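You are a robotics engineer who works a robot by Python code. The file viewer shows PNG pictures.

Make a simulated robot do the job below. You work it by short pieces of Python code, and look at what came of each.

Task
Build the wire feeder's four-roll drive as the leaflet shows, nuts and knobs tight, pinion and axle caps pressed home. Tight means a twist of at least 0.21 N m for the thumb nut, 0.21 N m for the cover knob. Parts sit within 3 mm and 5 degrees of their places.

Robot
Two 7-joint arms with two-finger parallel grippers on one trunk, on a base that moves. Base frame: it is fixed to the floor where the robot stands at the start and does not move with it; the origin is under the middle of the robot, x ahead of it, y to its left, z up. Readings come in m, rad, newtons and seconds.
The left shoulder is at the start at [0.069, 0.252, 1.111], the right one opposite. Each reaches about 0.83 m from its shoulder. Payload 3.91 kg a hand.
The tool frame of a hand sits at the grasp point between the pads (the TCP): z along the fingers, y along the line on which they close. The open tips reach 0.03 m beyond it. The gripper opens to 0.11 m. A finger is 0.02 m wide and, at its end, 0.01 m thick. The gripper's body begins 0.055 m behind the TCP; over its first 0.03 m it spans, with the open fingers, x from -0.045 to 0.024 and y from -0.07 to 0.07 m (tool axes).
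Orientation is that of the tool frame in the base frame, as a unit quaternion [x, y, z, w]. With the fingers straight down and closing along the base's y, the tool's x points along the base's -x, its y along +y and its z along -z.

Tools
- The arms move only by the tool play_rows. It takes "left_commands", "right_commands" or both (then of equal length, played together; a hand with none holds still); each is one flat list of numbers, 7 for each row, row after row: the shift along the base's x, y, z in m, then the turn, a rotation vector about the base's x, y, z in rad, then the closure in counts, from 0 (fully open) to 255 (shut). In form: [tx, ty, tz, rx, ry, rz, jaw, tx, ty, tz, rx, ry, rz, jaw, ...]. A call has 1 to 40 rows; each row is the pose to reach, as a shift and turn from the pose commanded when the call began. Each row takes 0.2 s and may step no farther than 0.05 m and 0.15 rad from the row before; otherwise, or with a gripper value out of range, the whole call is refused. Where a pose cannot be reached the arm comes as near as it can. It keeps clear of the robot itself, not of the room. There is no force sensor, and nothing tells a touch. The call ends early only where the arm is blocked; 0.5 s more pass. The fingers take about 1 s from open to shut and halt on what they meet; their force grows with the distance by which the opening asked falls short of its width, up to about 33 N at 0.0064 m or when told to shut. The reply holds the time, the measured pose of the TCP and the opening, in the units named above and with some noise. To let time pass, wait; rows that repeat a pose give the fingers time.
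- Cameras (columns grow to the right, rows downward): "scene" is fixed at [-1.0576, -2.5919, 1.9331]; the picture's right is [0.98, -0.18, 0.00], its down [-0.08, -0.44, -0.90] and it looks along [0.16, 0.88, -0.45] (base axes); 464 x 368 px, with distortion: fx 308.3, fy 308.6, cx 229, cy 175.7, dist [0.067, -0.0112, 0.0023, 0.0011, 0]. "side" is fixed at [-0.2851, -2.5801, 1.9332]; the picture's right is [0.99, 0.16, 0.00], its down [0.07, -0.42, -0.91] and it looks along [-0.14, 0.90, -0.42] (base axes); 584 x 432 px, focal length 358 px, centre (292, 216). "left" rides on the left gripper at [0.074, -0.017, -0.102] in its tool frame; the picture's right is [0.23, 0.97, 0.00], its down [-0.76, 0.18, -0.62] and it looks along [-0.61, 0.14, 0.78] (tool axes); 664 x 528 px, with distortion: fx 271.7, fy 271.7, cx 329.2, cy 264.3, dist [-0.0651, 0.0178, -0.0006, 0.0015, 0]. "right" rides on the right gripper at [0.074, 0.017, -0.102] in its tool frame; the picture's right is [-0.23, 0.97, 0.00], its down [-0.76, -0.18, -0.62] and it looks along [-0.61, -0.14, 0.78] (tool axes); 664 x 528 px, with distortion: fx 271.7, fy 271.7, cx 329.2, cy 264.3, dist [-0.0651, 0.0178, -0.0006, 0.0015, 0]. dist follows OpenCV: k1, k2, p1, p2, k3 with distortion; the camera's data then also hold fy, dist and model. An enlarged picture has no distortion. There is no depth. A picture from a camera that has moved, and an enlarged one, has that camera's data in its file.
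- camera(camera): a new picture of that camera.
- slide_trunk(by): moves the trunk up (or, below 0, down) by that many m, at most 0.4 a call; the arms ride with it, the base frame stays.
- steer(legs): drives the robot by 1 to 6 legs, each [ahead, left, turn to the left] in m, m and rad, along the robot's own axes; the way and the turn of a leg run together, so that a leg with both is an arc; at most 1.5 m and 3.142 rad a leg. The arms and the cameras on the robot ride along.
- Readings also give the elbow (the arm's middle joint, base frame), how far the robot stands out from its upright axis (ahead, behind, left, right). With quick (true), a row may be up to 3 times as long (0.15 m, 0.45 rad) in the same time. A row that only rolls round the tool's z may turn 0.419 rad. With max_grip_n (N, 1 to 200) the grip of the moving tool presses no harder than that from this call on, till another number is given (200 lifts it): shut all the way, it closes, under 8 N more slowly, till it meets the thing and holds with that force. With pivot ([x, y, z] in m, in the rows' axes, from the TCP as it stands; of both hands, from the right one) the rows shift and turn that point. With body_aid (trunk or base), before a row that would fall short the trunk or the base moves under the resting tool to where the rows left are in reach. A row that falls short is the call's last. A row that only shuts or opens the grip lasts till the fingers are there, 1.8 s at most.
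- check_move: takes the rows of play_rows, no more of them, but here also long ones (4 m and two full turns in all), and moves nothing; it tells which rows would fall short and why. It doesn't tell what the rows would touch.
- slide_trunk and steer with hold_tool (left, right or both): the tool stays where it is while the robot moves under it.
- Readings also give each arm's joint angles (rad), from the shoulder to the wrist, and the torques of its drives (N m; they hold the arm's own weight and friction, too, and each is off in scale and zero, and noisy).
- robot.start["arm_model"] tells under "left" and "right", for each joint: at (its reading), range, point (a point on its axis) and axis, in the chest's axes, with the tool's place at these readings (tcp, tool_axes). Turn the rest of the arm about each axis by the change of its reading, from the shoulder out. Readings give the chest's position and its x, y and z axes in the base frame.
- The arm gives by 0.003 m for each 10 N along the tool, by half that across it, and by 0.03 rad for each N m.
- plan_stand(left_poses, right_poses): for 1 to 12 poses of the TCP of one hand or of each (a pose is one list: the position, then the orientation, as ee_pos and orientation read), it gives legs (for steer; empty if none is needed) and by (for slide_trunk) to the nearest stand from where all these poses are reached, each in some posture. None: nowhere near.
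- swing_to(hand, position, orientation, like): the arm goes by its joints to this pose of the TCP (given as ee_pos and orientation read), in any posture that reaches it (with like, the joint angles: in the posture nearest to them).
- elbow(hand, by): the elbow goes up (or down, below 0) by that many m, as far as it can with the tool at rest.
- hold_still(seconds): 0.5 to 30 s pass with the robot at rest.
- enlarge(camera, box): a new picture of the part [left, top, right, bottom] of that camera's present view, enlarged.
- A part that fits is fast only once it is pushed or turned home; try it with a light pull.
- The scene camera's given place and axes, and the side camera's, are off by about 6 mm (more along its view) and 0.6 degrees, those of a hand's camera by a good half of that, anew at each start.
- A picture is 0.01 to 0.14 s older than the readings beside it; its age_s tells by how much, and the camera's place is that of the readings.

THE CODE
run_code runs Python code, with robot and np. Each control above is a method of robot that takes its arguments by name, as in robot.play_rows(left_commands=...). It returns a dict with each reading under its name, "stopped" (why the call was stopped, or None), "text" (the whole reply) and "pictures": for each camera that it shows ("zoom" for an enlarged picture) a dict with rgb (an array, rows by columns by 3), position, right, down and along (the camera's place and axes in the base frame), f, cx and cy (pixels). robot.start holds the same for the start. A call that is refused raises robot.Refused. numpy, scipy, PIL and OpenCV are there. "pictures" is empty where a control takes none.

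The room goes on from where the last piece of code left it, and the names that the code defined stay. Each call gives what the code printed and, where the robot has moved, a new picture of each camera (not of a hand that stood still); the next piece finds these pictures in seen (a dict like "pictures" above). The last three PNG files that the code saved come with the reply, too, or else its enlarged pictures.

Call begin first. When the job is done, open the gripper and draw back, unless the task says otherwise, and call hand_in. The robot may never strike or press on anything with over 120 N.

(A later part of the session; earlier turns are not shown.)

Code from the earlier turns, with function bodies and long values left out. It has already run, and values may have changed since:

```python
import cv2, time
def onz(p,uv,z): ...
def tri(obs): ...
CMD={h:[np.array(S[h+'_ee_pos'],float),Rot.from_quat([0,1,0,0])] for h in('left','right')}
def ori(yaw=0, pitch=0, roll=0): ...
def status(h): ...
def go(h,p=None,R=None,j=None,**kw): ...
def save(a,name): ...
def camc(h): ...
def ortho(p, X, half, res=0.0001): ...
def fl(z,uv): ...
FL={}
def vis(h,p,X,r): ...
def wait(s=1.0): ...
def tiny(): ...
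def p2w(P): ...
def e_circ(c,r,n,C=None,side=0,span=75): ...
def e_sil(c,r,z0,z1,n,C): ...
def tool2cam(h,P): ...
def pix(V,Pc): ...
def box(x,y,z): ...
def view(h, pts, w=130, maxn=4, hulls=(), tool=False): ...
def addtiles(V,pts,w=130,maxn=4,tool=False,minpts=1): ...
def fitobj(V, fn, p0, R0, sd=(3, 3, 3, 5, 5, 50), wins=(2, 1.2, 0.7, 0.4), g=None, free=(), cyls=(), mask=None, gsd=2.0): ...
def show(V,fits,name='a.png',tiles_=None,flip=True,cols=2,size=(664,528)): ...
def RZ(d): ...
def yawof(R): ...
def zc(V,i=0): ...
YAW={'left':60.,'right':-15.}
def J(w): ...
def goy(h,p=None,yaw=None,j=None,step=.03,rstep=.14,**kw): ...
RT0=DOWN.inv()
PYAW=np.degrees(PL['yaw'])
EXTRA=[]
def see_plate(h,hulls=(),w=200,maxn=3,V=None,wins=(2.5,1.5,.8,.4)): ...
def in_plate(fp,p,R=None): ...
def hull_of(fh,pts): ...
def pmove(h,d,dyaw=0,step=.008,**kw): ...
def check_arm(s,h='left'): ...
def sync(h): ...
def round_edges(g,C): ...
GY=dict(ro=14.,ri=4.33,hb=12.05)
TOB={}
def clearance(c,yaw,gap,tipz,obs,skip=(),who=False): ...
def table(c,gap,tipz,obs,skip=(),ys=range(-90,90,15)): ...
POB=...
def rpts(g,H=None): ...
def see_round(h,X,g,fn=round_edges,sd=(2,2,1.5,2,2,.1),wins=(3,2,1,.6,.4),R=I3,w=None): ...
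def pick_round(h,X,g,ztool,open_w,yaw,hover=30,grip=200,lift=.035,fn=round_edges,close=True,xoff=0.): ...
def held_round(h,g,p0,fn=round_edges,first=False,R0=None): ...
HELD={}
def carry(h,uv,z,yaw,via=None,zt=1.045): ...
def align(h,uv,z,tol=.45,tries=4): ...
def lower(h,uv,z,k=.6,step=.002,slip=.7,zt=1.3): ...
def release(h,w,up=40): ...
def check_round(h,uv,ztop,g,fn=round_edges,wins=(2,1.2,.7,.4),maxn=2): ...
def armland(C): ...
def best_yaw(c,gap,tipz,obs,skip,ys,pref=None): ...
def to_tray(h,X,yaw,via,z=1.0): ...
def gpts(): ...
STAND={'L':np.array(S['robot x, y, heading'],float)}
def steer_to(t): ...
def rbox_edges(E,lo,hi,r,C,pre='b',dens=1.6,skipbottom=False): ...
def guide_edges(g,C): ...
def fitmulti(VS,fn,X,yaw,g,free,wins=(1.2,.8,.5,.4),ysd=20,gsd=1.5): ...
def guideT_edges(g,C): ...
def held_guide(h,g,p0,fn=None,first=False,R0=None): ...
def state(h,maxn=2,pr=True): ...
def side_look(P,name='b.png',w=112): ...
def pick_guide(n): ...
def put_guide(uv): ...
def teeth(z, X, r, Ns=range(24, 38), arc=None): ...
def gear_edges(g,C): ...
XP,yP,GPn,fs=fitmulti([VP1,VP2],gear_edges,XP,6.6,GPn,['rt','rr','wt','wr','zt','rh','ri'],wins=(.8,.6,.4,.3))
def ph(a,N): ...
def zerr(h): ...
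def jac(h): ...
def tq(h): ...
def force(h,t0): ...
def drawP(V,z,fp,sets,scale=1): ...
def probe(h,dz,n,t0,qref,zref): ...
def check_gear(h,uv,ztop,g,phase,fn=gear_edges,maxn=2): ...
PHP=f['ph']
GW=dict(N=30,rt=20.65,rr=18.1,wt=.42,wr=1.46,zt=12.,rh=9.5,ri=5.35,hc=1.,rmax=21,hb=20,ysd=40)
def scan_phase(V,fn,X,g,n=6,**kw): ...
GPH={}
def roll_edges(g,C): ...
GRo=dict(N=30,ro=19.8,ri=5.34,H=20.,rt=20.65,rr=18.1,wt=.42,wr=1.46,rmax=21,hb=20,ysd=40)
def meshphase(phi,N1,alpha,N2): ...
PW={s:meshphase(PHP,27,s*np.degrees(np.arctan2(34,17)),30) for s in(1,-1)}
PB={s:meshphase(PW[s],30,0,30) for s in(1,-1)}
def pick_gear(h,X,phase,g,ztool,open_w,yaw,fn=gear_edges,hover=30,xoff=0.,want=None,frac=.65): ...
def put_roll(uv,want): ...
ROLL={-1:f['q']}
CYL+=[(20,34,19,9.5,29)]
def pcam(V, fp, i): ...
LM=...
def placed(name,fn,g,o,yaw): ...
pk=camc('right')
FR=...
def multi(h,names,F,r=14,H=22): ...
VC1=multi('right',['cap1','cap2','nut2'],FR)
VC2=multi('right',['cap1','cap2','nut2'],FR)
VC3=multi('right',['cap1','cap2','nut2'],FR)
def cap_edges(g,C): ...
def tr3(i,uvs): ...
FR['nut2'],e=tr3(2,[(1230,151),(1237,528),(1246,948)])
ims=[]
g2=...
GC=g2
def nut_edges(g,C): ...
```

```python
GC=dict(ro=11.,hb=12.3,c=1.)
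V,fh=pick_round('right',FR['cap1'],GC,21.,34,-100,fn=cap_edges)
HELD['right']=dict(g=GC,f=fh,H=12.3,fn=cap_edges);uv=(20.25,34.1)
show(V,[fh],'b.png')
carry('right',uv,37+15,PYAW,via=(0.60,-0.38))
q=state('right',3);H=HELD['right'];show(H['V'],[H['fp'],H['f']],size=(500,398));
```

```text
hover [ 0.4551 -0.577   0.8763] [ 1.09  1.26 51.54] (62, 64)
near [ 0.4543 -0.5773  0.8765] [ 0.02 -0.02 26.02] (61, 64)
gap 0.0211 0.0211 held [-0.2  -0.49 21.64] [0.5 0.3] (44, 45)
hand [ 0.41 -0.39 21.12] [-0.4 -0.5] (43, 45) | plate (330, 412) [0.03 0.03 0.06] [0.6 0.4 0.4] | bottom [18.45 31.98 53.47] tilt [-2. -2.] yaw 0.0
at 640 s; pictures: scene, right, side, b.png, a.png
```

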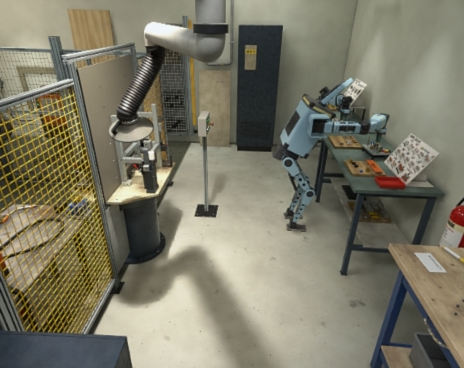

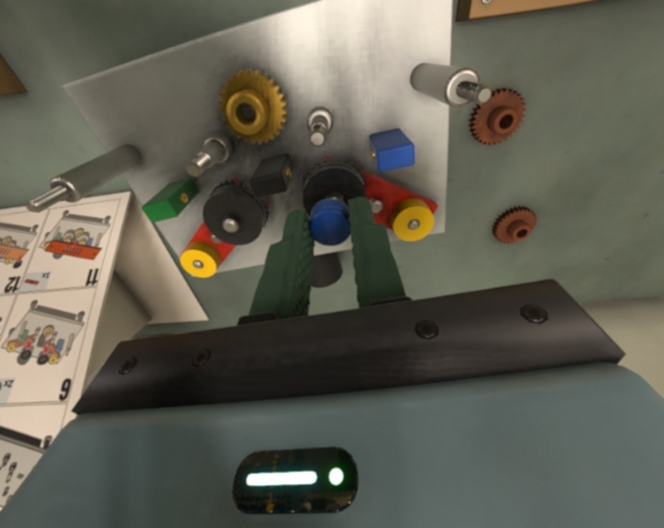

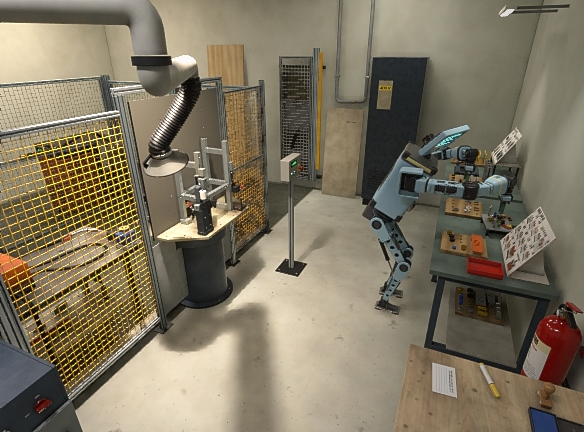

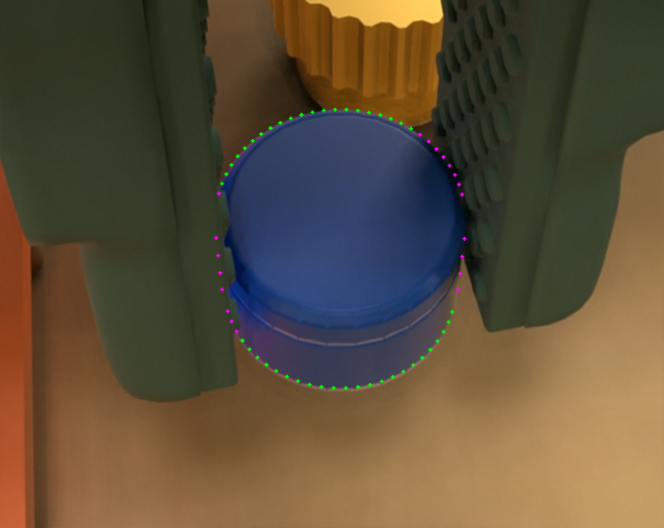

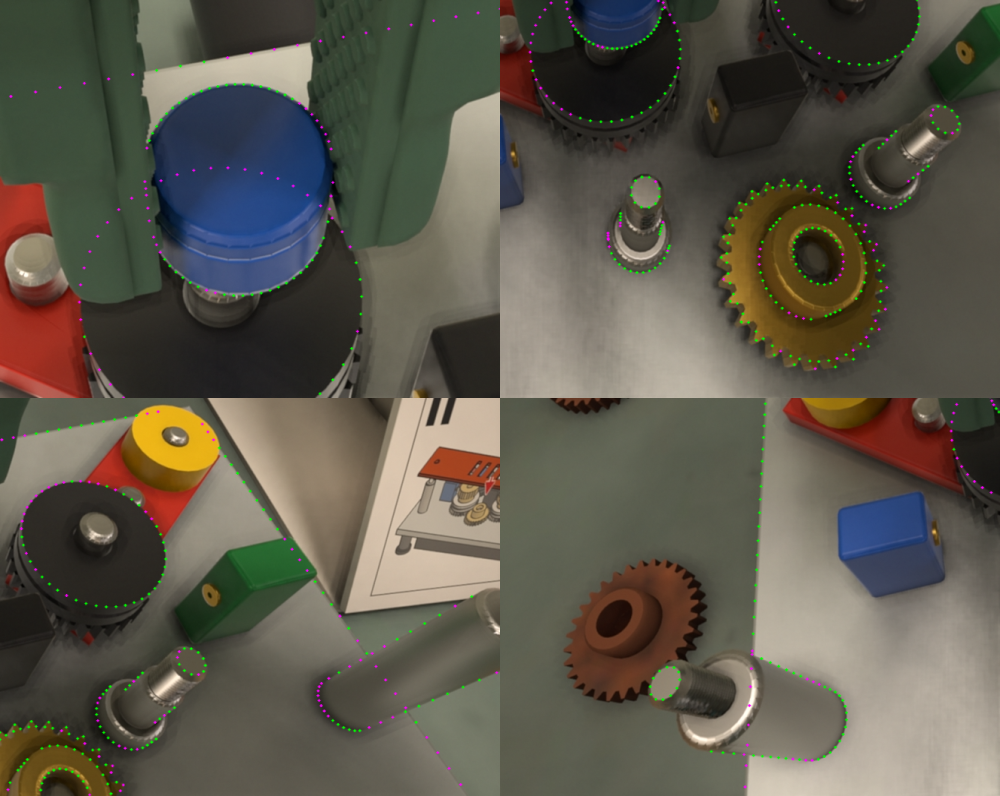

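```python
def held_fix(h,g,p0,fn=None,first=False,R0=None):
    H=HELD[h];V=view(h,np.zeros((0,3)),tool=True,maxn=0);P=RT0.apply(rpts(g))+p0;uv=pix(V,tool2cam(h,P));w=int(np.clip(max(np.ptp(uv[:,0]),np.ptp(uv[:,1])*1.26)+30,112,260));addtiles(V,P,w,1,tool=True)
    f=fitobj(V,fn,np.r_[H['p0'][:2],p0[2]],R0 or RT0,g=g,sd=(.3,.5,1.5,6,6,g.get('ysd',.1)),wins=(1.5,.8,.4));f['tilt']=(f['R'].apply([0,0,1])[:2]*1000).round(1);return V,f
H.update(p0=np.array([.1,-.4,21.3]),see=held_fix)
q=state('right')
assert align('right',uv,39,.55)
t0=tq('right')
for z in(34,30.5):
    ok=lower('right',uv,z,step=.0015);print(ok,force('right',t0))
    if not ok: break
zc0=CMD['right'][0][2];q0=H['q'][2]
if ok: probe('right',-2,5,t0,q0,zc0)
show(H['V'],[H['f']],tiles_=[0]);
```

```text
hand [ 0.29 -0.41 21.31] [-0.8  0. ] (43, 45) | plate (289, 351) [0.04 0.05 0.11] [0.6 0.3 0.3] | bottom [18.5  32.02 53.4 ] tilt [-1. -1.] yaw 0.0
hand [ 0.29 -0.4  21.33] [-0.9  0. ] (45, 45) | plate (287, 340) [0.04 0.05 0.11] [0.6 0.5 0.2] | bottom [19.42 34.64 45.28] tilt [-1. -2.] yaw 0.0
hand [ 0.3  -0.4  21.33] [-0.9  0. ] (45, 45) | plate (286, 339) [0.03 0.05 0.11] [ 0.4 -0.3  0. ] | bottom [20.45 33.72 38.74] tilt [-2. -1.] yaw 0.0
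hand [ 0.23 -0.4  21.43] [-0.7  0.3] (44, 45) | plate (267, 333) [0.04 0.05 0.11] [ 1.2  1.1 -0.5] | bottom [20.35 33.97 34.52] tilt [-1. -2.] yaw 0.0
True [ 1.  -0.9 -0.1]
hand [ 0.21 -0.35 21.42] [-1.1  0.7] (40, 45) | plate (263, 326) [0.04 0.06 0.11] [ 0.8 -0.3 -0.6] | bottom [20.33 33.96 29.96] tilt [-2. -1.] yaw 0.0
True [ 0.2 -0.1 -0.5]
cmd 28.0 bottom [19.94 33.98 30.33] inhand [ 0.23 -0.34 21.37] F [ 1.2  0.3 -3.8]
cmd 26.0 bottom [20.05 34.   30.32] inhand [ 0.24 -0.33 21.36] F [ 3.   0.2 -6.1]
cmd 24.0 bottom [20.11 34.01 30.34] inhand [ 0.24 -0.34 21.36] F [ 3.3  0.4 -9.5]
cmd 22.0 bottom [20.06 34.01 30.36] inhand [ 0.25 -0.34 21.34] F [  0.8   0.7 -11.7]
cmd 20.0 bottom [20.07 33.99 30.39] inhand [ 0.29 -0.33 21.27] F [  1.6   1.  -14.4]
at 652 s; pictures: scene, right, side, a.png
```

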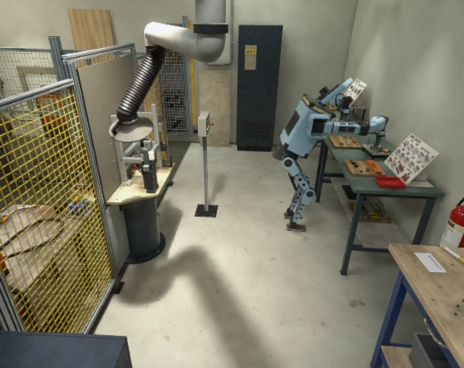

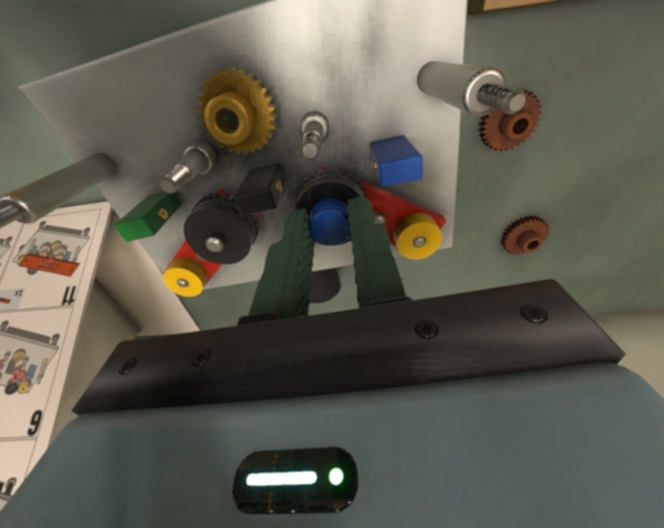

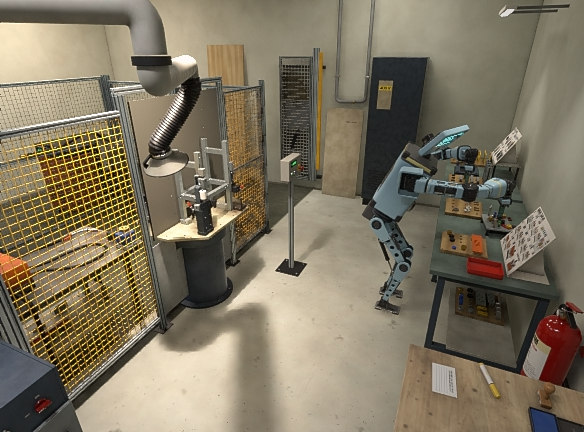

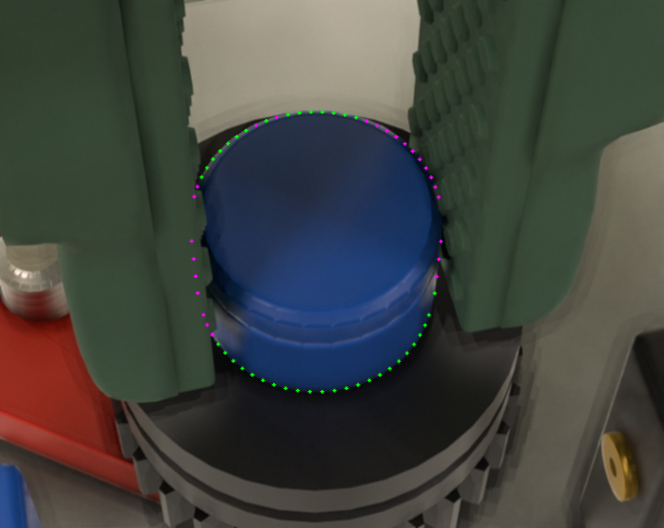

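```python
probe('right',-2.5,2,t0,q0,zc0)
slip=21.36-H['f']['p'][2];print('slip',slip)
def cmdz(h): return q0+(CMD[h][0][2]-zc0)*1000
pmove('right',[0,0,30.3-slip-cmdz('right')],step=.003,v=False)
probe('right',1.2,2,t0,q0,zc0)
tiny()
```

```text
cmd 17.5 bottom [20.09 33.95 30.23] inhand [ 0.26 -0.34 21.32] F [  1.2   0.9 -16.9]
cmd 15.0 bottom [20.34 33.91 29.85] inhand [ 0.23 -0.43 19.46] F [  2.    1.  -18.6]
slip 1.9037019321044646
cmd 29.6 bottom [20.4  33.99 31.67] inhand [ 0.34 -0.36 19.21] F [ 0.5 -0.4  1.7]
cmd 30.8 bottom [20.43 34.05 32.63] inhand [ 0.36 -0.34 19.13] F [0.7 0.  1.7]
at 659 s; pictures: scene, side, z.png
```

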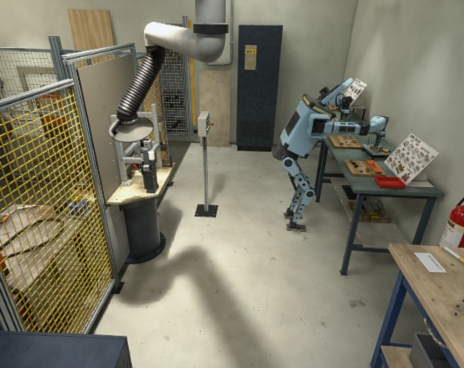

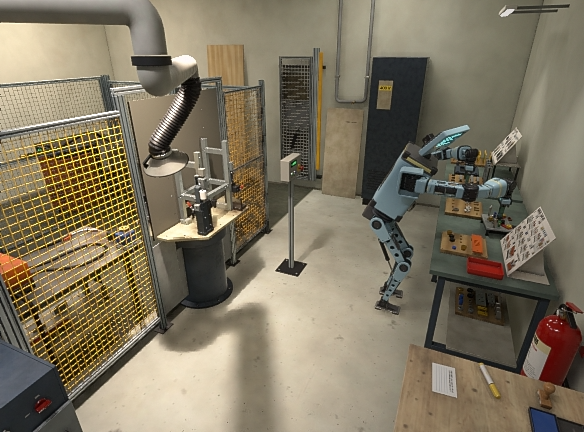

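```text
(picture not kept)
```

```python
V=view('right',p2w(box((0,70),(14,100),(8,30))),w=200,maxn=1)
EX_save=list(EXTRA);EXTRA[:]=[EXTRA[0],EXTRA[2]]
V,fp=see_plate('right',[hull_of(H['f'],rpts(GC,12.3))],V=V,maxn=2)
f=fitobj(V,round_edges,fp['R'].apply([20.3,34.1,30.5])+fp['p'],fp['R'],g=dict(ro=19.7),sd=(.3,.3,3,20,20,.1),wins=(2,1.2,.7,.4),cyls=[(0,0,11.5,0,13)]);print('roll top',in_plate(fp,f['p']),f['n'])
f2=fitobj(V,round_edges,fp['R'].apply([54.4,83.4,20])+fp['p'],fp['R'],g=GY,sd=(.3,.3,3,20,20,.1),wins=(2,1.2,.7,.4));print('bush top',in_plate(fp,f2['p']),f2['n'])
show(V,[f,f2],tiles_=[0]);
```

```text
roll top [20.4692 34.1617 32.2088] (14, 17)
bush top [54.6866 83.2287 22.0706] (75, 86)
at 659 s; pictures: a.png
```

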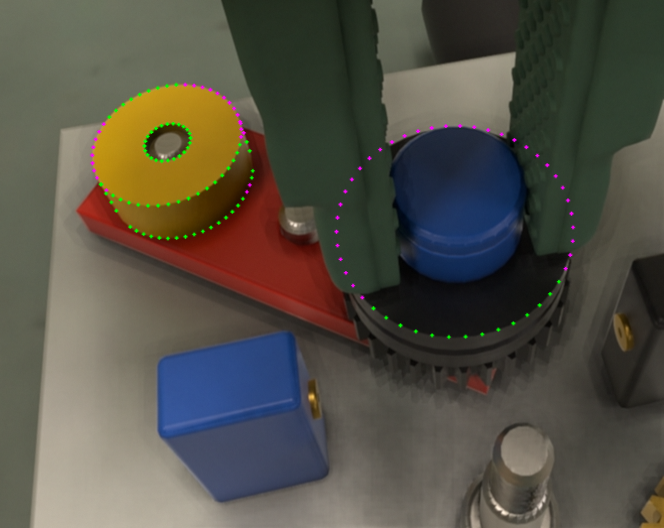

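```python
pmove('right',[0,0,-5.5],step=.001,v=False);wait(.6);state('right');print(force('right',t0))
release('right',30,40)
def check_side(s,h='right'):
    V=view(h,p2w(box((0,70),(s*14,s*100),(8,42))),w=200,maxn=1);V,fp=see_plate(h,V=V,maxn=2);fs=[]
    for n,fn,g,c,cy in(('roll',round_edges,dict(ro=19.7),[20.2,s*34.05,29],[(0,0,11.5,0,13.5)]),('bush',round_edges,GY,[54.4,s*83.2,19.5],[]),('cap',cap_edges,GC,[20.2,s*34.05,42],[])):
        f=fitobj(V,fn,fp['R'].apply(c)+fp['p'],fp['R'],g=g,sd=(.25,.25,3,8,8,.1),wins=(2,1.2,.7,.4),cyls=cy);print(n,in_plate(fp,f['p']).round(2),f['n']);fs.append(f)
    show(V,fs,tiles_=[0])
check_side(1)
```

```text
hand [ 0.34 -0.35 19.17] [-1.4  0.5] (40, 43) | plate (256, 308) [0.04 0.06 0.11] [ 1.1 -0.4  0.2] | bottom [20.32 34.19 30.18] tilt [-5. -0.] yaw 0.1
[ 1.  -0.4 -2.9]
roll [20.63 34.18 28.91] (42, 45)
bush [54.51 83.21 20.43] (70, 86)
cap [19.96 34.1  43.76] (64, 64)
at 664 s; pictures: scene, right, side, a.png
```

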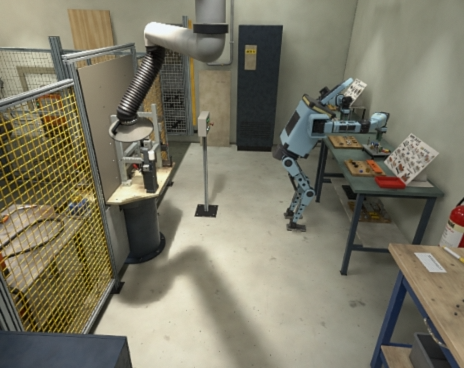

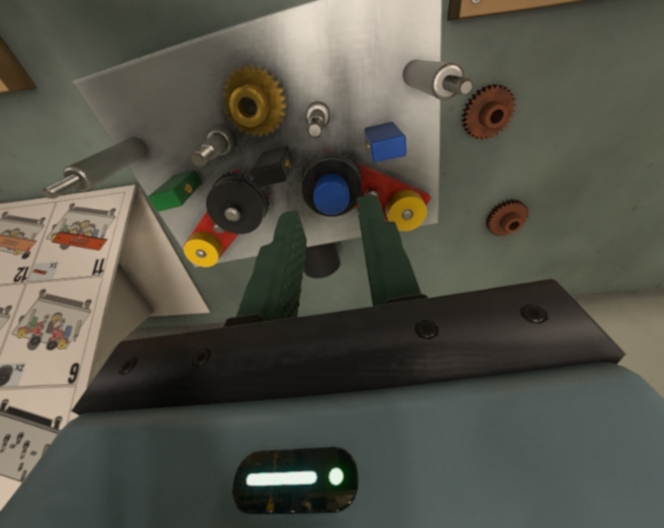

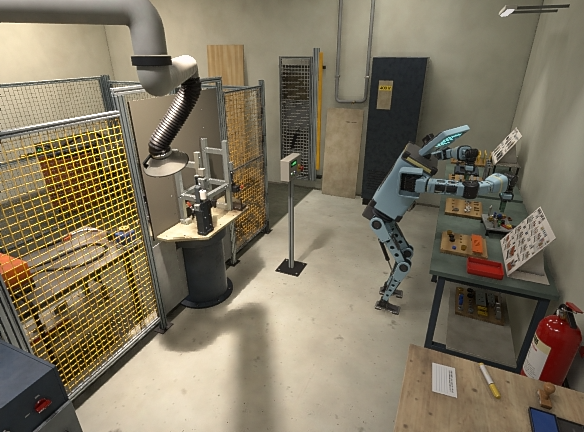

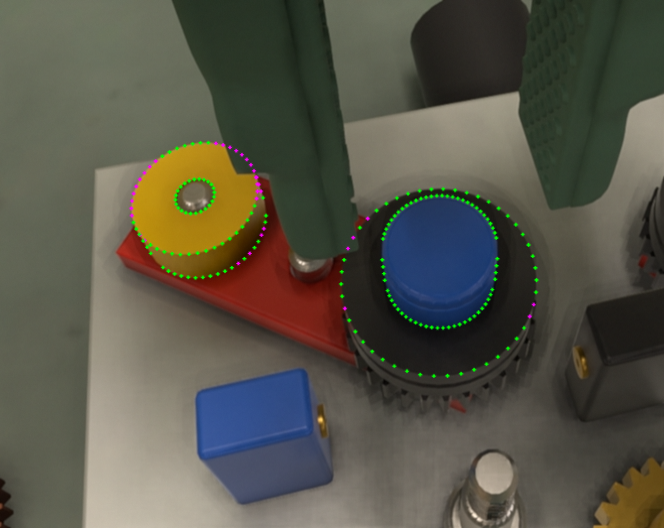

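```python
CYL+=[(20,34,10.5,30,42)];POB['capL']=(20,34,11,43);POB['rollL']=(20,34,20.7,29)
to_tray('right',FR['cap2'],-100,(0.58,-0.42),z=.99)
V,fh=pick_round('right',FR['cap2'],GC,21.,34,-100,fn=cap_edges)
HELD['right']=dict(g=GC,f=fh,H=12.3,fn=cap_edges,p0=np.array([.1,-.4,21.3]),see=held_fix);uv=(20.15,-34.)
EXTRA[:]=EX_save
carry('right',uv,37+15,PYAW,via=(0.58,-0.42))
q=state('right',3);H=HELD['right']
assert align('right',uv,39,.55)
t0=tq('right')
for z in(34,30.8):
    ok=lower('right',uv,z,step=.0015);print(ok,force('right',t0));assert ok
zc0=CMD['right'][0][2];q0=H['q'][2];zh=H['f']['p'][2]
probe('right',-2.5,4,t0,q0,zc0)
show(H['V'],[H['f']],tiles_=[0]);
```

```text
hover [ 0.3783 -0.6186  0.8757] [ 1.62  1.06 52.63] (63, 64)
near [ 0.3783 -0.6189  0.8759] [-0.1   0.11 25.74] (60, 64)
gap 0.0207 0.0207 held [-0.61 -0.57 21.94] [-1.2  1.1] (43, 44)
hand [ 0.19 -0.43 20.87] [-0.5  0.1] (42, 44) | plate (347, 392) [0.03 0.02 0.06] [1.2 0.1 0.1] | bottom [ 18.05 -36.11  53.98] tilt [5. 2.] yaw 0.1
hand [ 0.23 -0.39 20.82] [-0.6 -0.1] (43, 43) | plate (293, 323) [0.03 0.02 0.09] [ 0.7 -0.3  0.1] | bottom [ 19.94 -33.44  45.19] tilt [5. 2.] yaw 0.1
hand [ 0.23 -0.4  20.83] [-0.7  0.1] (43, 43) | plate (295, 320) [0.03 0.02 0.09] [-0.1  0.3  0.1] | bottom [ 20.07 -34.55  39.25] tilt [6. 1.] yaw 0.1
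hand [ 0.23 -0.4  20.82] [-0.7  0.1] (43, 43) | plate (283, 306) [0.03 0.02 0.1 ] [-0.1  0.3 -0. ] | bottom [ 20.55 -34.27  39.12] tilt [6. 1.] yaw 0.1
hand [ 0.18 -0.38 20.93] [-0.6  0.3] (42, 43) | plate (262, 306) [0.03 0.03 0.11] [ 0.8 -0.5 -0.1] | bottom [ 20.28 -33.94  33.15] tilt [5. 2.] yaw 0.1
True [ 0.1 -0.6 -0.1]
hand [ 0.15 -0.35 20.94] [-0.6  0.4] (39, 43) | plate (263, 302) [0.03 0.03 0.11] [0.7 0.3 0.2] | bottom [ 20.25 -33.93  30.94] tilt [4. 2.] yaw 0.1
True [-0.  -0.1  0.2]
cmd 28.4 bottom [ 19.75 -33.62  30.75] inhand [ 0.42 -0.32 20.18] F [ 0.7 -0.  -2.3]
cmd 25.9 bottom [ 19.72 -33.6   30.76] inhand [ 0.44 -0.32 20.13] F [ 0.6  0.4 -4.9]
cmd 23.4 bottom [ 19.69 -33.56  30.79] inhand [ 0.46 -0.31 20.11] F [ 1.1  0.8 -9.2]
cmd 20.9 bottom [ 19.71 -33.52  30.72] inhand [ 0.45 -0.31 20.12] F [  1.    1.1 -11.7]
at 697 s; pictures: scene, right, side, a.png
```

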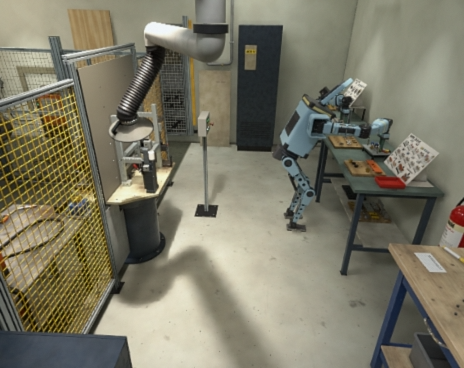

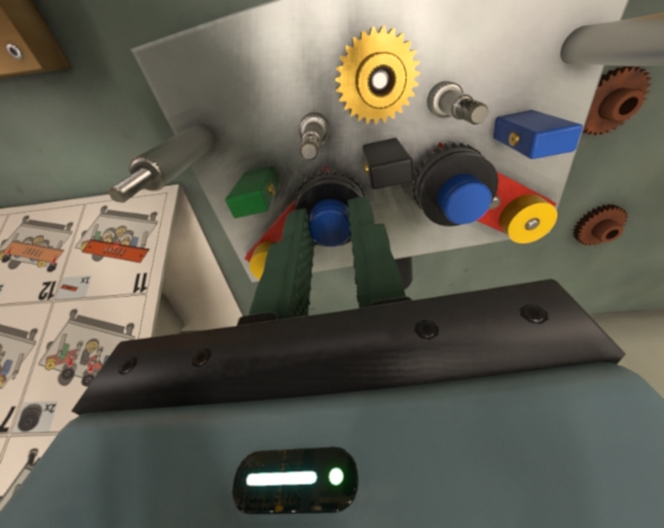

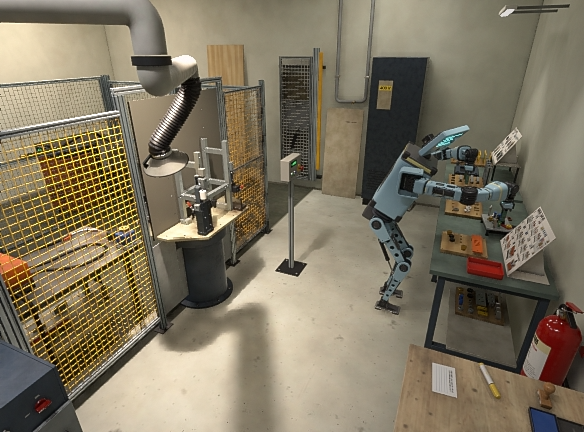

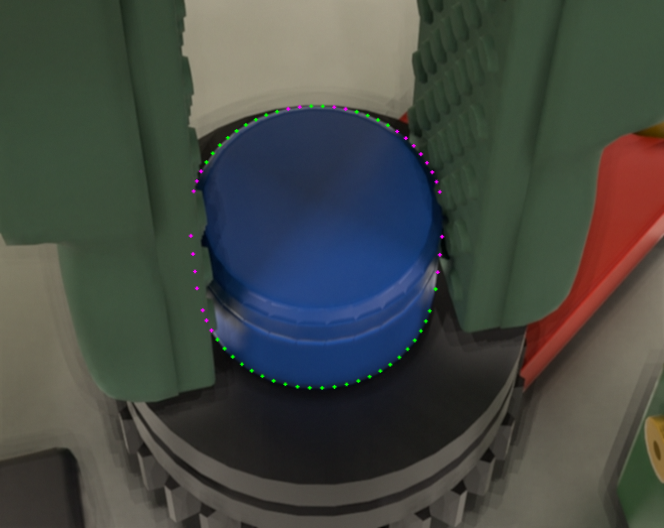

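```python
probe('right',-2,2,t0,q0,zc0)
slip=zh-H['f']['p'][2];print('slip',slip);zb=H['q'][2]
pmove('right',[0,0,zb-slip-cmdz('right')],step=.003,v=False)
def roll_z(s):
    V=H['V'];fp=H['fp'];addtiles(V,p2w(box((0,40),(s*14,s*54),(29,))),150,1)
    f=fitobj(V,round_edges,fp['R'].apply([20.15,s*34.,30])+fp['p'],fp['R'],g=dict(ro=19.7),sd=(.2,.2,3,10,10,.1),wins=(2,1.2,.7,.4),cyls=[(0,0,11.5,0,13)]);print('  roll top',in_plate(fp,f['p']).round(2),f['n'])
EXTRA[:]=EX_save[:2]
wait(.5);state('right');roll_z(-1)
for i in range(3):
    probe('right',1.0,1,t0,q0,zc0);roll_z(-1)
    if H['q'][2]>zb+1.2: break
tiny()
```

```text
cmd 18.9 bottom [ 19.74 -33.42  30.63] inhand [ 0.45 -0.33 20.11] F [  1.5   1.1 -14.2]
cmd 16.9 bottom [ 19.82 -33.31  30.52] inhand [ 0.45 -0.34 20.11] F [  1.9   1.4 -17.4]
slip 0.8232891640350424
hand [ 0.49 -0.33 20.01] [-1.5  0.1] (39, 43) | plate (267, 287) [0.03 0.02 0.1 ] [ 0.3  0.1 -0.3] | bottom [ 19.9  -33.42  30.91] tilt [5. 1.] yaw 0.1
  roll top [ 20.24 -33.85  30.27] (13, 19)
cmd 30.7 bottom [ 19.99 -33.47  31.34] inhand [ 0.49 -0.33 20.02] F [0.  0.6 1.3]
  roll top [ 20.2  -33.85  31.24] (14, 16)
cmd 31.7 bottom [ 20.16 -33.65  31.88] inhand [ 0.46 -0.33 20.11] F [0.5 0.6 1.8]
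  roll top [ 20.21 -33.93  32.17] (15, 16)
at 704 s; pictures: scene, side, z.png
```

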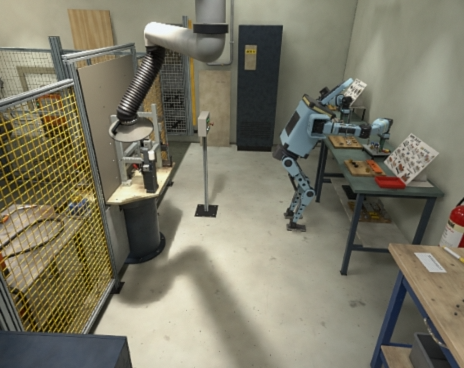

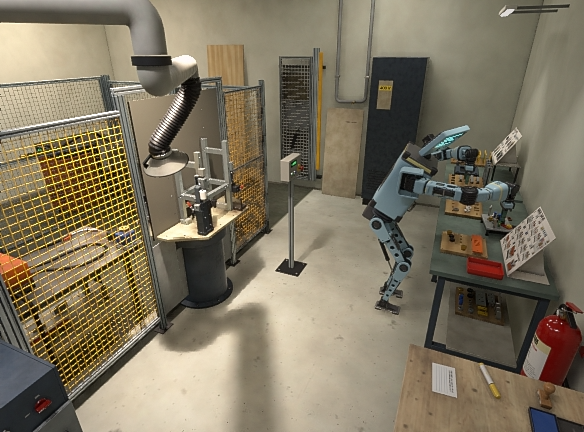

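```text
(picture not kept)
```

```python
pmove('right',[0,0,-4.5],step=.001,v=False);wait(.6);state('right');print(force('right',t0))
release('right',30,45)
CYL+=[(20,-34,10.5,30,42)];POB['capR']=(20,-34,11,43);POB['rollR']=(20,-34,20.7,29)
EXTRA[:]=EX_save[:1]
p=CMD['right'][0];goy('right',[p[0],p[1],1.05],v=False);goy('right',[0.58,-0.38,1.05],-15,v=False);goy('right',[0.49,-0.39,1.06],-15,v=False)
steer_to(STAND['L2'])
goy('left',[0.64,-0.10,1.05],-10,v=False)
goy('left',p2w([0,0,125]),PYAW,0,v=False);wait()
fs=[]
for s in(1,-1):
    V,f,fp=check_gear('left',(20.2,s*34.05),29,dict(GRo,ro=19.7),PB[s],roll_edges);print(s,'phase',ph(f['ph'],30),'want',PB[s]);fs.append(show(V,[f],None,tiles_=[0]));ROLL[s]=(f['q'],f['ph'])
    V,f,fp=check_round('left',(54.4,s*83.2),19.5,GY) if vis('left',camc('left'),p2w([54.4,s*83.2,19.5]),.014) else (0,0,0)
save(np.hstack(fs),'a.png')
```

```text
hand [ 0.49 -0.34 20.01] [-1.4  0.1] (38, 42) | plate (260, 284) [0.03 0.03 0.1 ] [ 1.6  1.3 -0.5] | bottom [ 20.09 -33.73  30.8 ] tilt [3. 0.] yaw 0.1
[ 0.6  0.6 -4.9]
[0.1503, -0.2008, -0.225] []
top in plate [20.61 34.3  28.95] phase 3.8 tilt [3. 2.] (64, 68) plate (343, 381) [ 0.4  1.  -0.  -0.3  0.   0.5]
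1 phase 3.8033894754579762 want 3.9501078138454204
top in plate [ 20.81 -34.22  28.98] phase 4.67 tilt [ 3. -1.] (61, 66) plate (335, 373) [ 0.4  1.  -0.1 -0.4  0.5  0.4]
-1 phase 4.66851113184439 want 5.002913340949078
at 720 s; pictures: scene, right, left, side, a.png
```

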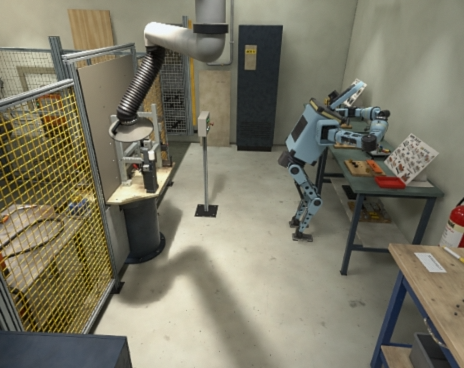

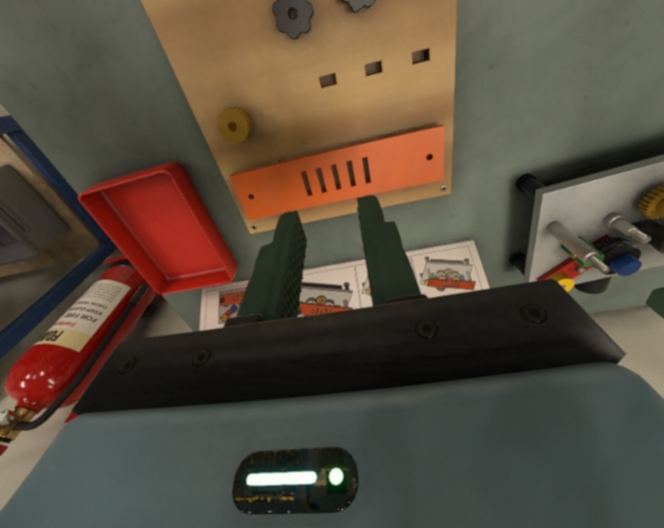

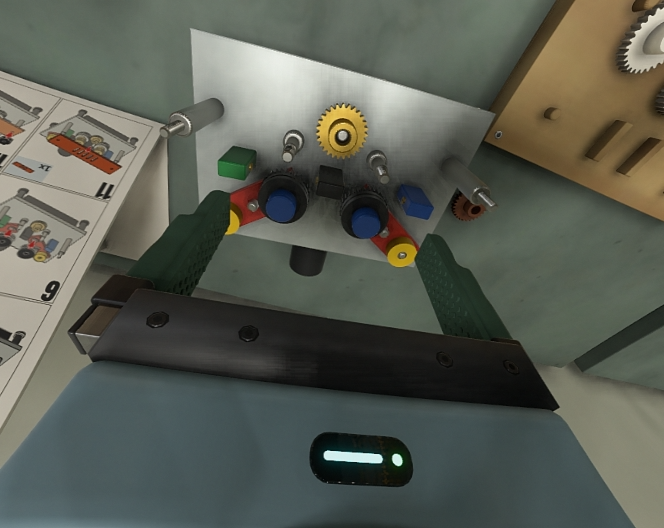

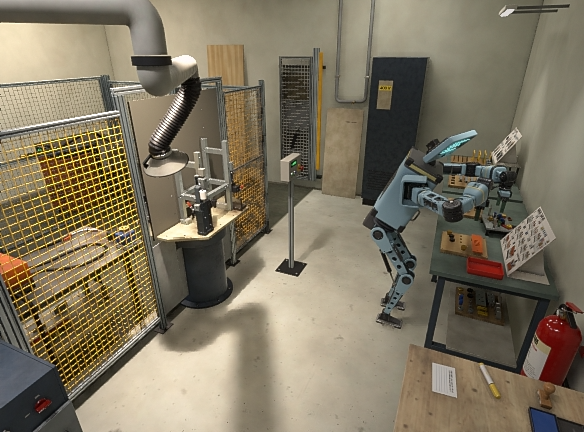

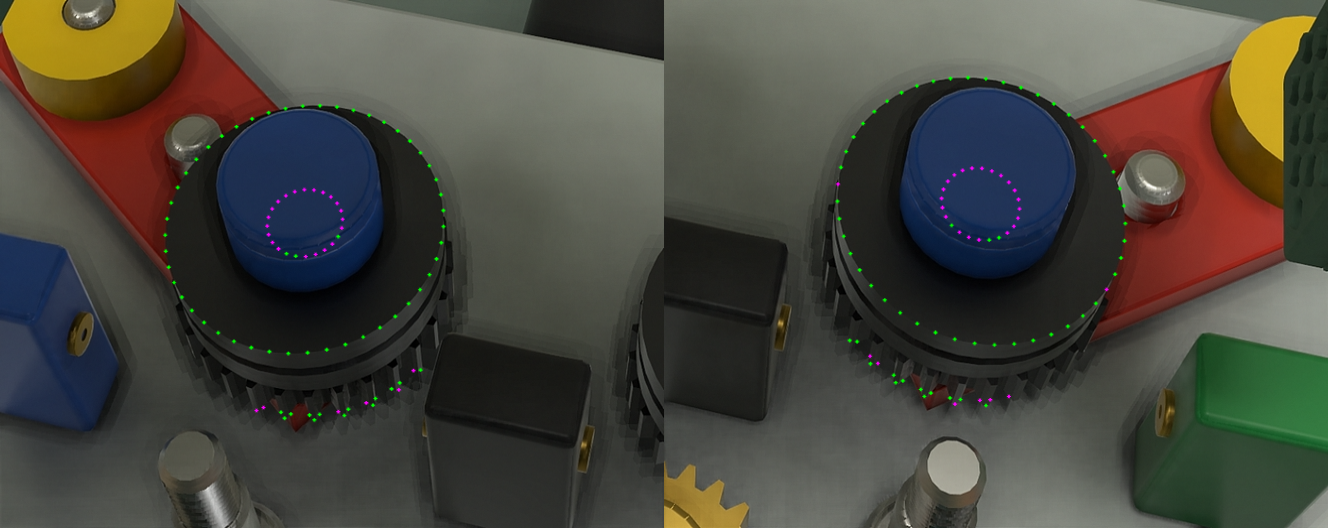

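```python
POB['pinG']=(-37,0,18.7,16.5)
ys=range(-90,90,10)
print('gear');table([-20,34],25,19.5,POB,['drvL'],ys);table([-20,-34],25,19.5,POB,['drvR'],ys)
print('ring');table([-20,34],45,20,POB,['drvL'],ys);table([-20,-34],45,20,POB,['drvR'],ys)
for n in('gear1','gear2'): table(FL[n]*1000,30,872.5,TOB,[n])
for n in('ring1','ring2'): table(FL[n]*1000,48,865,TOB,[n])
```

```text
gear
{-90: -3.7, -80: -4.3, -70: -5.8, -60: -5.7, -50: -3.7, -40: -0.4, -30: 3.4, -20: 4.8, -10: 3.4, 0: 2.8, 10: 3.2, 20: 4.7, 30: 3.4, 40: -0.4, 50: -3.7, 60: -5.7, 70: -5.8, 80: -4.3}
{-90: -3.7, -80: -4.3, -70: -5.8, -60: -5.7, -50: -3.7, -40: -0.4, -30: 3.4, -20: 4.7, -10: 3.2, 0: 2.8, 10: 3.4, 20: 4.8, 30: 3.4, 40: -0.4, 50: -3.7, 60: -5.7, 70: -5.8, 80: -4.3}
ring
{-90: -13.7, -80: -14.3, -70: -15.1, -60: -11.1, -50: -5.5, -40: -6.0, -30: -5.1, -20: -5.2, -10: -6.5, 0: -3.4, 10: -1.5, 20: -2.2, 30: -2.2, 40: -2.2, 50: -5.5, 60: -11.1, 70: -15.1, 80: -14.3}
{-90: -13.7, -80: -14.3, -70: -15.1, -60: -11.1, -50: -5.5, -40: -2.2, -30: -2.2, -20: -2.2, -10: -1.5, 0: -3.4, 10: -6.5, 20: -5.2, 30: -5.1, 40: -6.0, 50: -5.5, 60: -11.1, 70: -15.1, 80: -14.3}
{-90: 7.8, -75: 2.7, -60: -3.5, -45: -1.8, -30: -1.7, -15: -3.5, 0: 2.0, 15: 7.3, 30: 11.6, 45: 16.2, 60: 16.8, 75: 12.1}
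{-90: -4.5, -75: -3.6, -60: -3.7, -45: -4.5, -30: 1.4, -15: 6.3, 0: 10.5, 15: 15.3, 30: 14.9, 45: 10.2, 60: 6.0, 75: 1.0}
{-90: -1.7, -75: -4.5, -60: -4.5, -45: -4.5, -30: -1.5, -15: 5.4, 0: 12.0, 15: 15.5, 30: 15.4, 45: 18.2, 60: 11.8, 75: 5.1}
{-90: 4.1, -75: 10.8, -60: 17.2, -45: 18.3, -30: 18.4, -15: 12.8, 0: 6.2, 15: -0.5, 30: -4.5, 45: -4.5, 60: -4.5, 75: -2.7}
at 720 s; pictures: none, as the robot has not moved
```

```python
GW['rmax']=21
to_tray('left',FL['gear1'],45,(0.64,-0.1),z=.98)
f=GPH['gear1']
V,fh,R0=pick_gear('left',f['X'],f['yaw'],GW,20.8,30,48,gear_edges,want=PW[-1]-20)
TOB.pop('gear1');TOB.pop('gear1h')
HELD['left']=dict(g=GW,f=fh,H=19.35,fn=gear_edges,R0=R0);uv=(-19.97,-34.01)
show(V,[fh],'b.png')
carry('left',uv,44.6+14,PYAW+20)
q=state('left',3);H=HELD['left'];show(H['V'],[H['fp'],H['f']],size=(500,398));print(ph(yawof(H['Rq']),30))
```

```text
hover [ 0.6056 -0.0411  0.8831] 0.28 [-0.84 -1.1  50.99] (125, 134)
turn -4.8
near [ 0.6049 -0.04    0.8834] 0.2 [ 0.62  0.01 24.9 ] (109, 114)
gap 0.018 0.018 held [-0.19  0.11 20.87] [-1.3  4.1] phase in hand 4.96 (71, 83)
hand [-0.2   0.11 20.92] [-0.8  3.4] (76, 82) | plate (313, 350) [0.03 0.03 0.06] [-0.4  0.6  0.1] | bottom [-21.07 -35.2   58.02] tilt [5. 2.] yaw -11.3
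0.7298428240208299
at 737 s; pictures: scene, left, side, b.png, a.png
```

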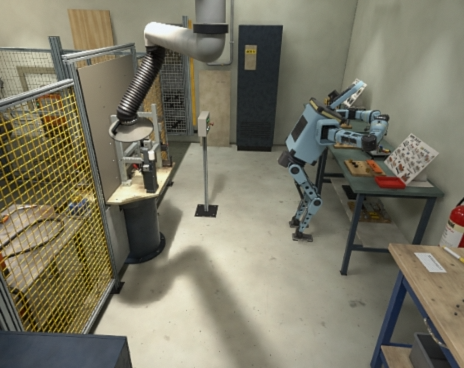

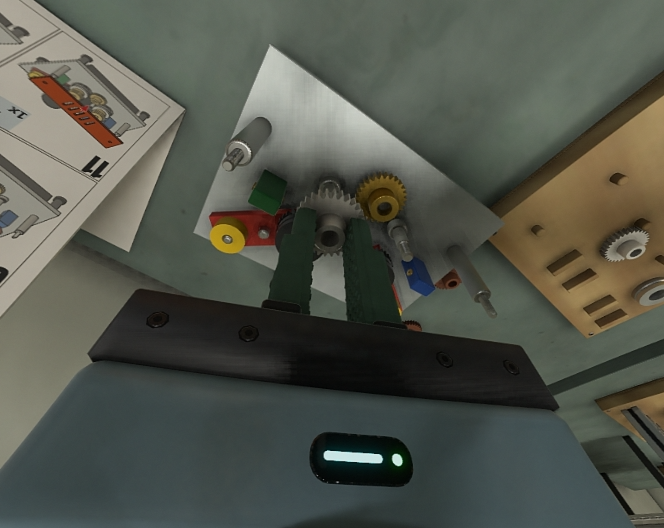

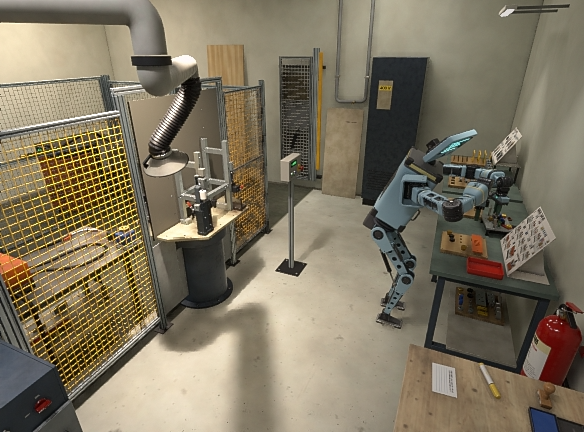

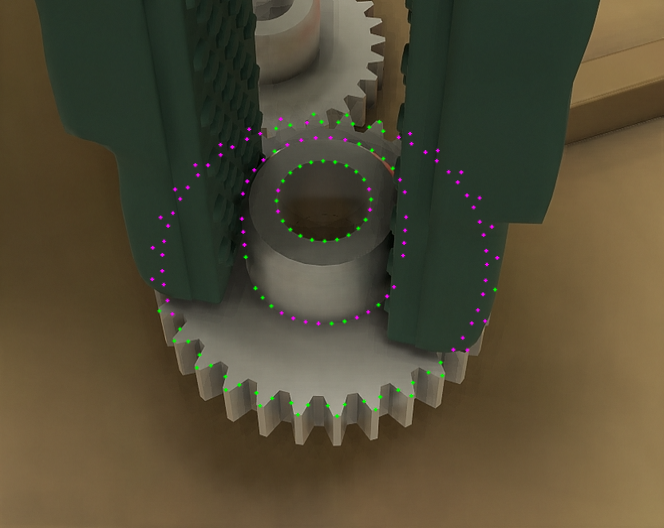

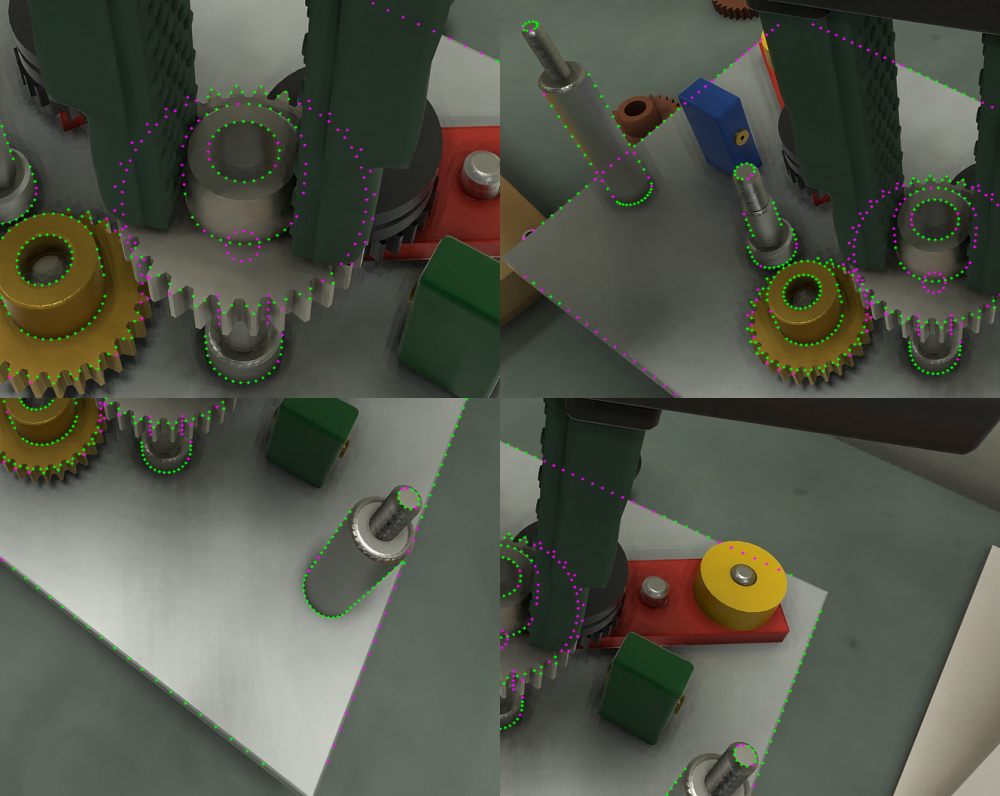

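```python
def put_gear(uv,want):
    h='left';H=HELD[h]
    pmove(h,[0,0,0],ph(want-yawof(H['Rq']),30),v=False)
    assert align(h,uv,46.8,.7)
    t0=tq(h);u2=(uv[0]-.2,uv[1])
    for z in(38,31,24,19,14.5,10.3):
        ok=lower(h,u2 if z>20 else uv,z,step=.0015,k=.7);print('   ',force(h,t0),'phase',round(ph(yawof(H['Rq']),30),2));assert ok
    pmove(h,[0,0,-1.8],step=.001,v=False);wait(.5);state(h);print(force(h,t0))
    yq=yawof(H['Rq'])
    release(h,25,45)
    return check_gear(h,uv,28.5,GW,yq)
V,f,fp=put_gear(uv,1.15);show(V,[f],tiles_=[0]);print(ph(f['ph'],30))
```

```text
hand [-0.24  0.11 21.  ] [-0.5  3. ] (76, 82) | plate (285, 325) [0.03 0.03 0.07] [-0.8  0.6  0.4] | bottom [-19.56 -33.7   52.49] tilt [-4.  2.] yaw -10.8
hand [-0.2   0.11 20.93] [-1.   3.4] (74, 78) | plate (290, 318) [0.03 0.03 0.07] [0.2 0.9 0.9] | bottom [-20.52 -33.75  46.99] tilt [-4.  2.] yaw -10.8
hand [-0.17  0.11 20.87] [-0.9  3.5] (73, 78) | plate (274, 305) [0.03 0.04 0.08] [-0.9  0.9 -0. ] | bottom [-19.63 -33.78  38.36] tilt [-4.  3.] yaw -10.8
    [0.  0.5 0.2] phase 1.21
hand [-0.21  0.15 20.94] [0.1 4.9] (77, 81) | plate (257, 284) [0.03 0.04 0.08] [0.4 0.9 0.8] | bottom [-20.63 -33.84  30.12] tilt [-7.  4.] yaw -10.8
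    [-0.1  0.   0.2] phase 1.2
hand [-0.22  0.14 20.97] [-0.4  5.1] (81, 84) | plate (243, 278) [0.03 0.03 0.08] [-0.2  0.5  0.8] | bottom [-20.44 -34.09  23.92] tilt [-7.  4.] yaw -10.8
    [-0.3  0.1  0.3] phase 1.16
code41:40: RuntimeWarning: invalid value encountered in divide
  t=np.clip(-(a*d[:,:2]).sum(1)/(d[:,:2]**2).sum(1),t0,t1);hid|=(np.linalg.norm(a+t[:,None]*d[:,:2],axis=1)<r)&(t1>t0+1e-4)
hand [-0.25  0.17 21.05] [0.3 5.8] (73, 81) | plate (242, 272) [0.03 0.03 0.07] [-1.2  0.8  0.3] | bottom [-19.68 -34.12  19.92] tilt [-6.  4.] yaw -10.9
    [ 1.2 -0.3 -0.2] phase 1.15
hand [-0.2   0.14 20.96] [0.2 5. ] (70, 77) | plate (234, 269) [0.03 0.03 0.07] [-0.3  0.4  0.5] | bottom [-19.75 -34.13  14.7 ] tilt [-7.  4.] yaw -10.8
    [-0.2  0.1  0.3] phase 1.18
hand [-0.26  0.1  21.07] [0.4 1.6] (57, 68) | plate (231, 262) [0.03 0.03 0.07] [0.1 0.7 0.9] | bottom [-19.74 -34.05   9.39] tilt [-7.  1.] yaw -10.9
    [-0.2  0.1  0.4] phase 1.13
hand [-0.29  0.11 21.1 ] [-0.4  2. ] (59, 68) | plate (236, 261) [0.03 0.04 0.07] [0.1 0.7 0.8] | bottom [-19.7  -34.09   9.3 ] tilt [-7.  2.] yaw -10.9
[-0.5 -0.7 -3.9]
top in plate [-20.19 -33.69  28.86] phase -10.61 tilt [-0. -0.] (128, 135) plate (289, 331) [ 0.7  0.8 -0.6  0.9 -0.7  0.5]
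1.3863470670493143
at 756 s; pictures: scene, left, side, a.png
```

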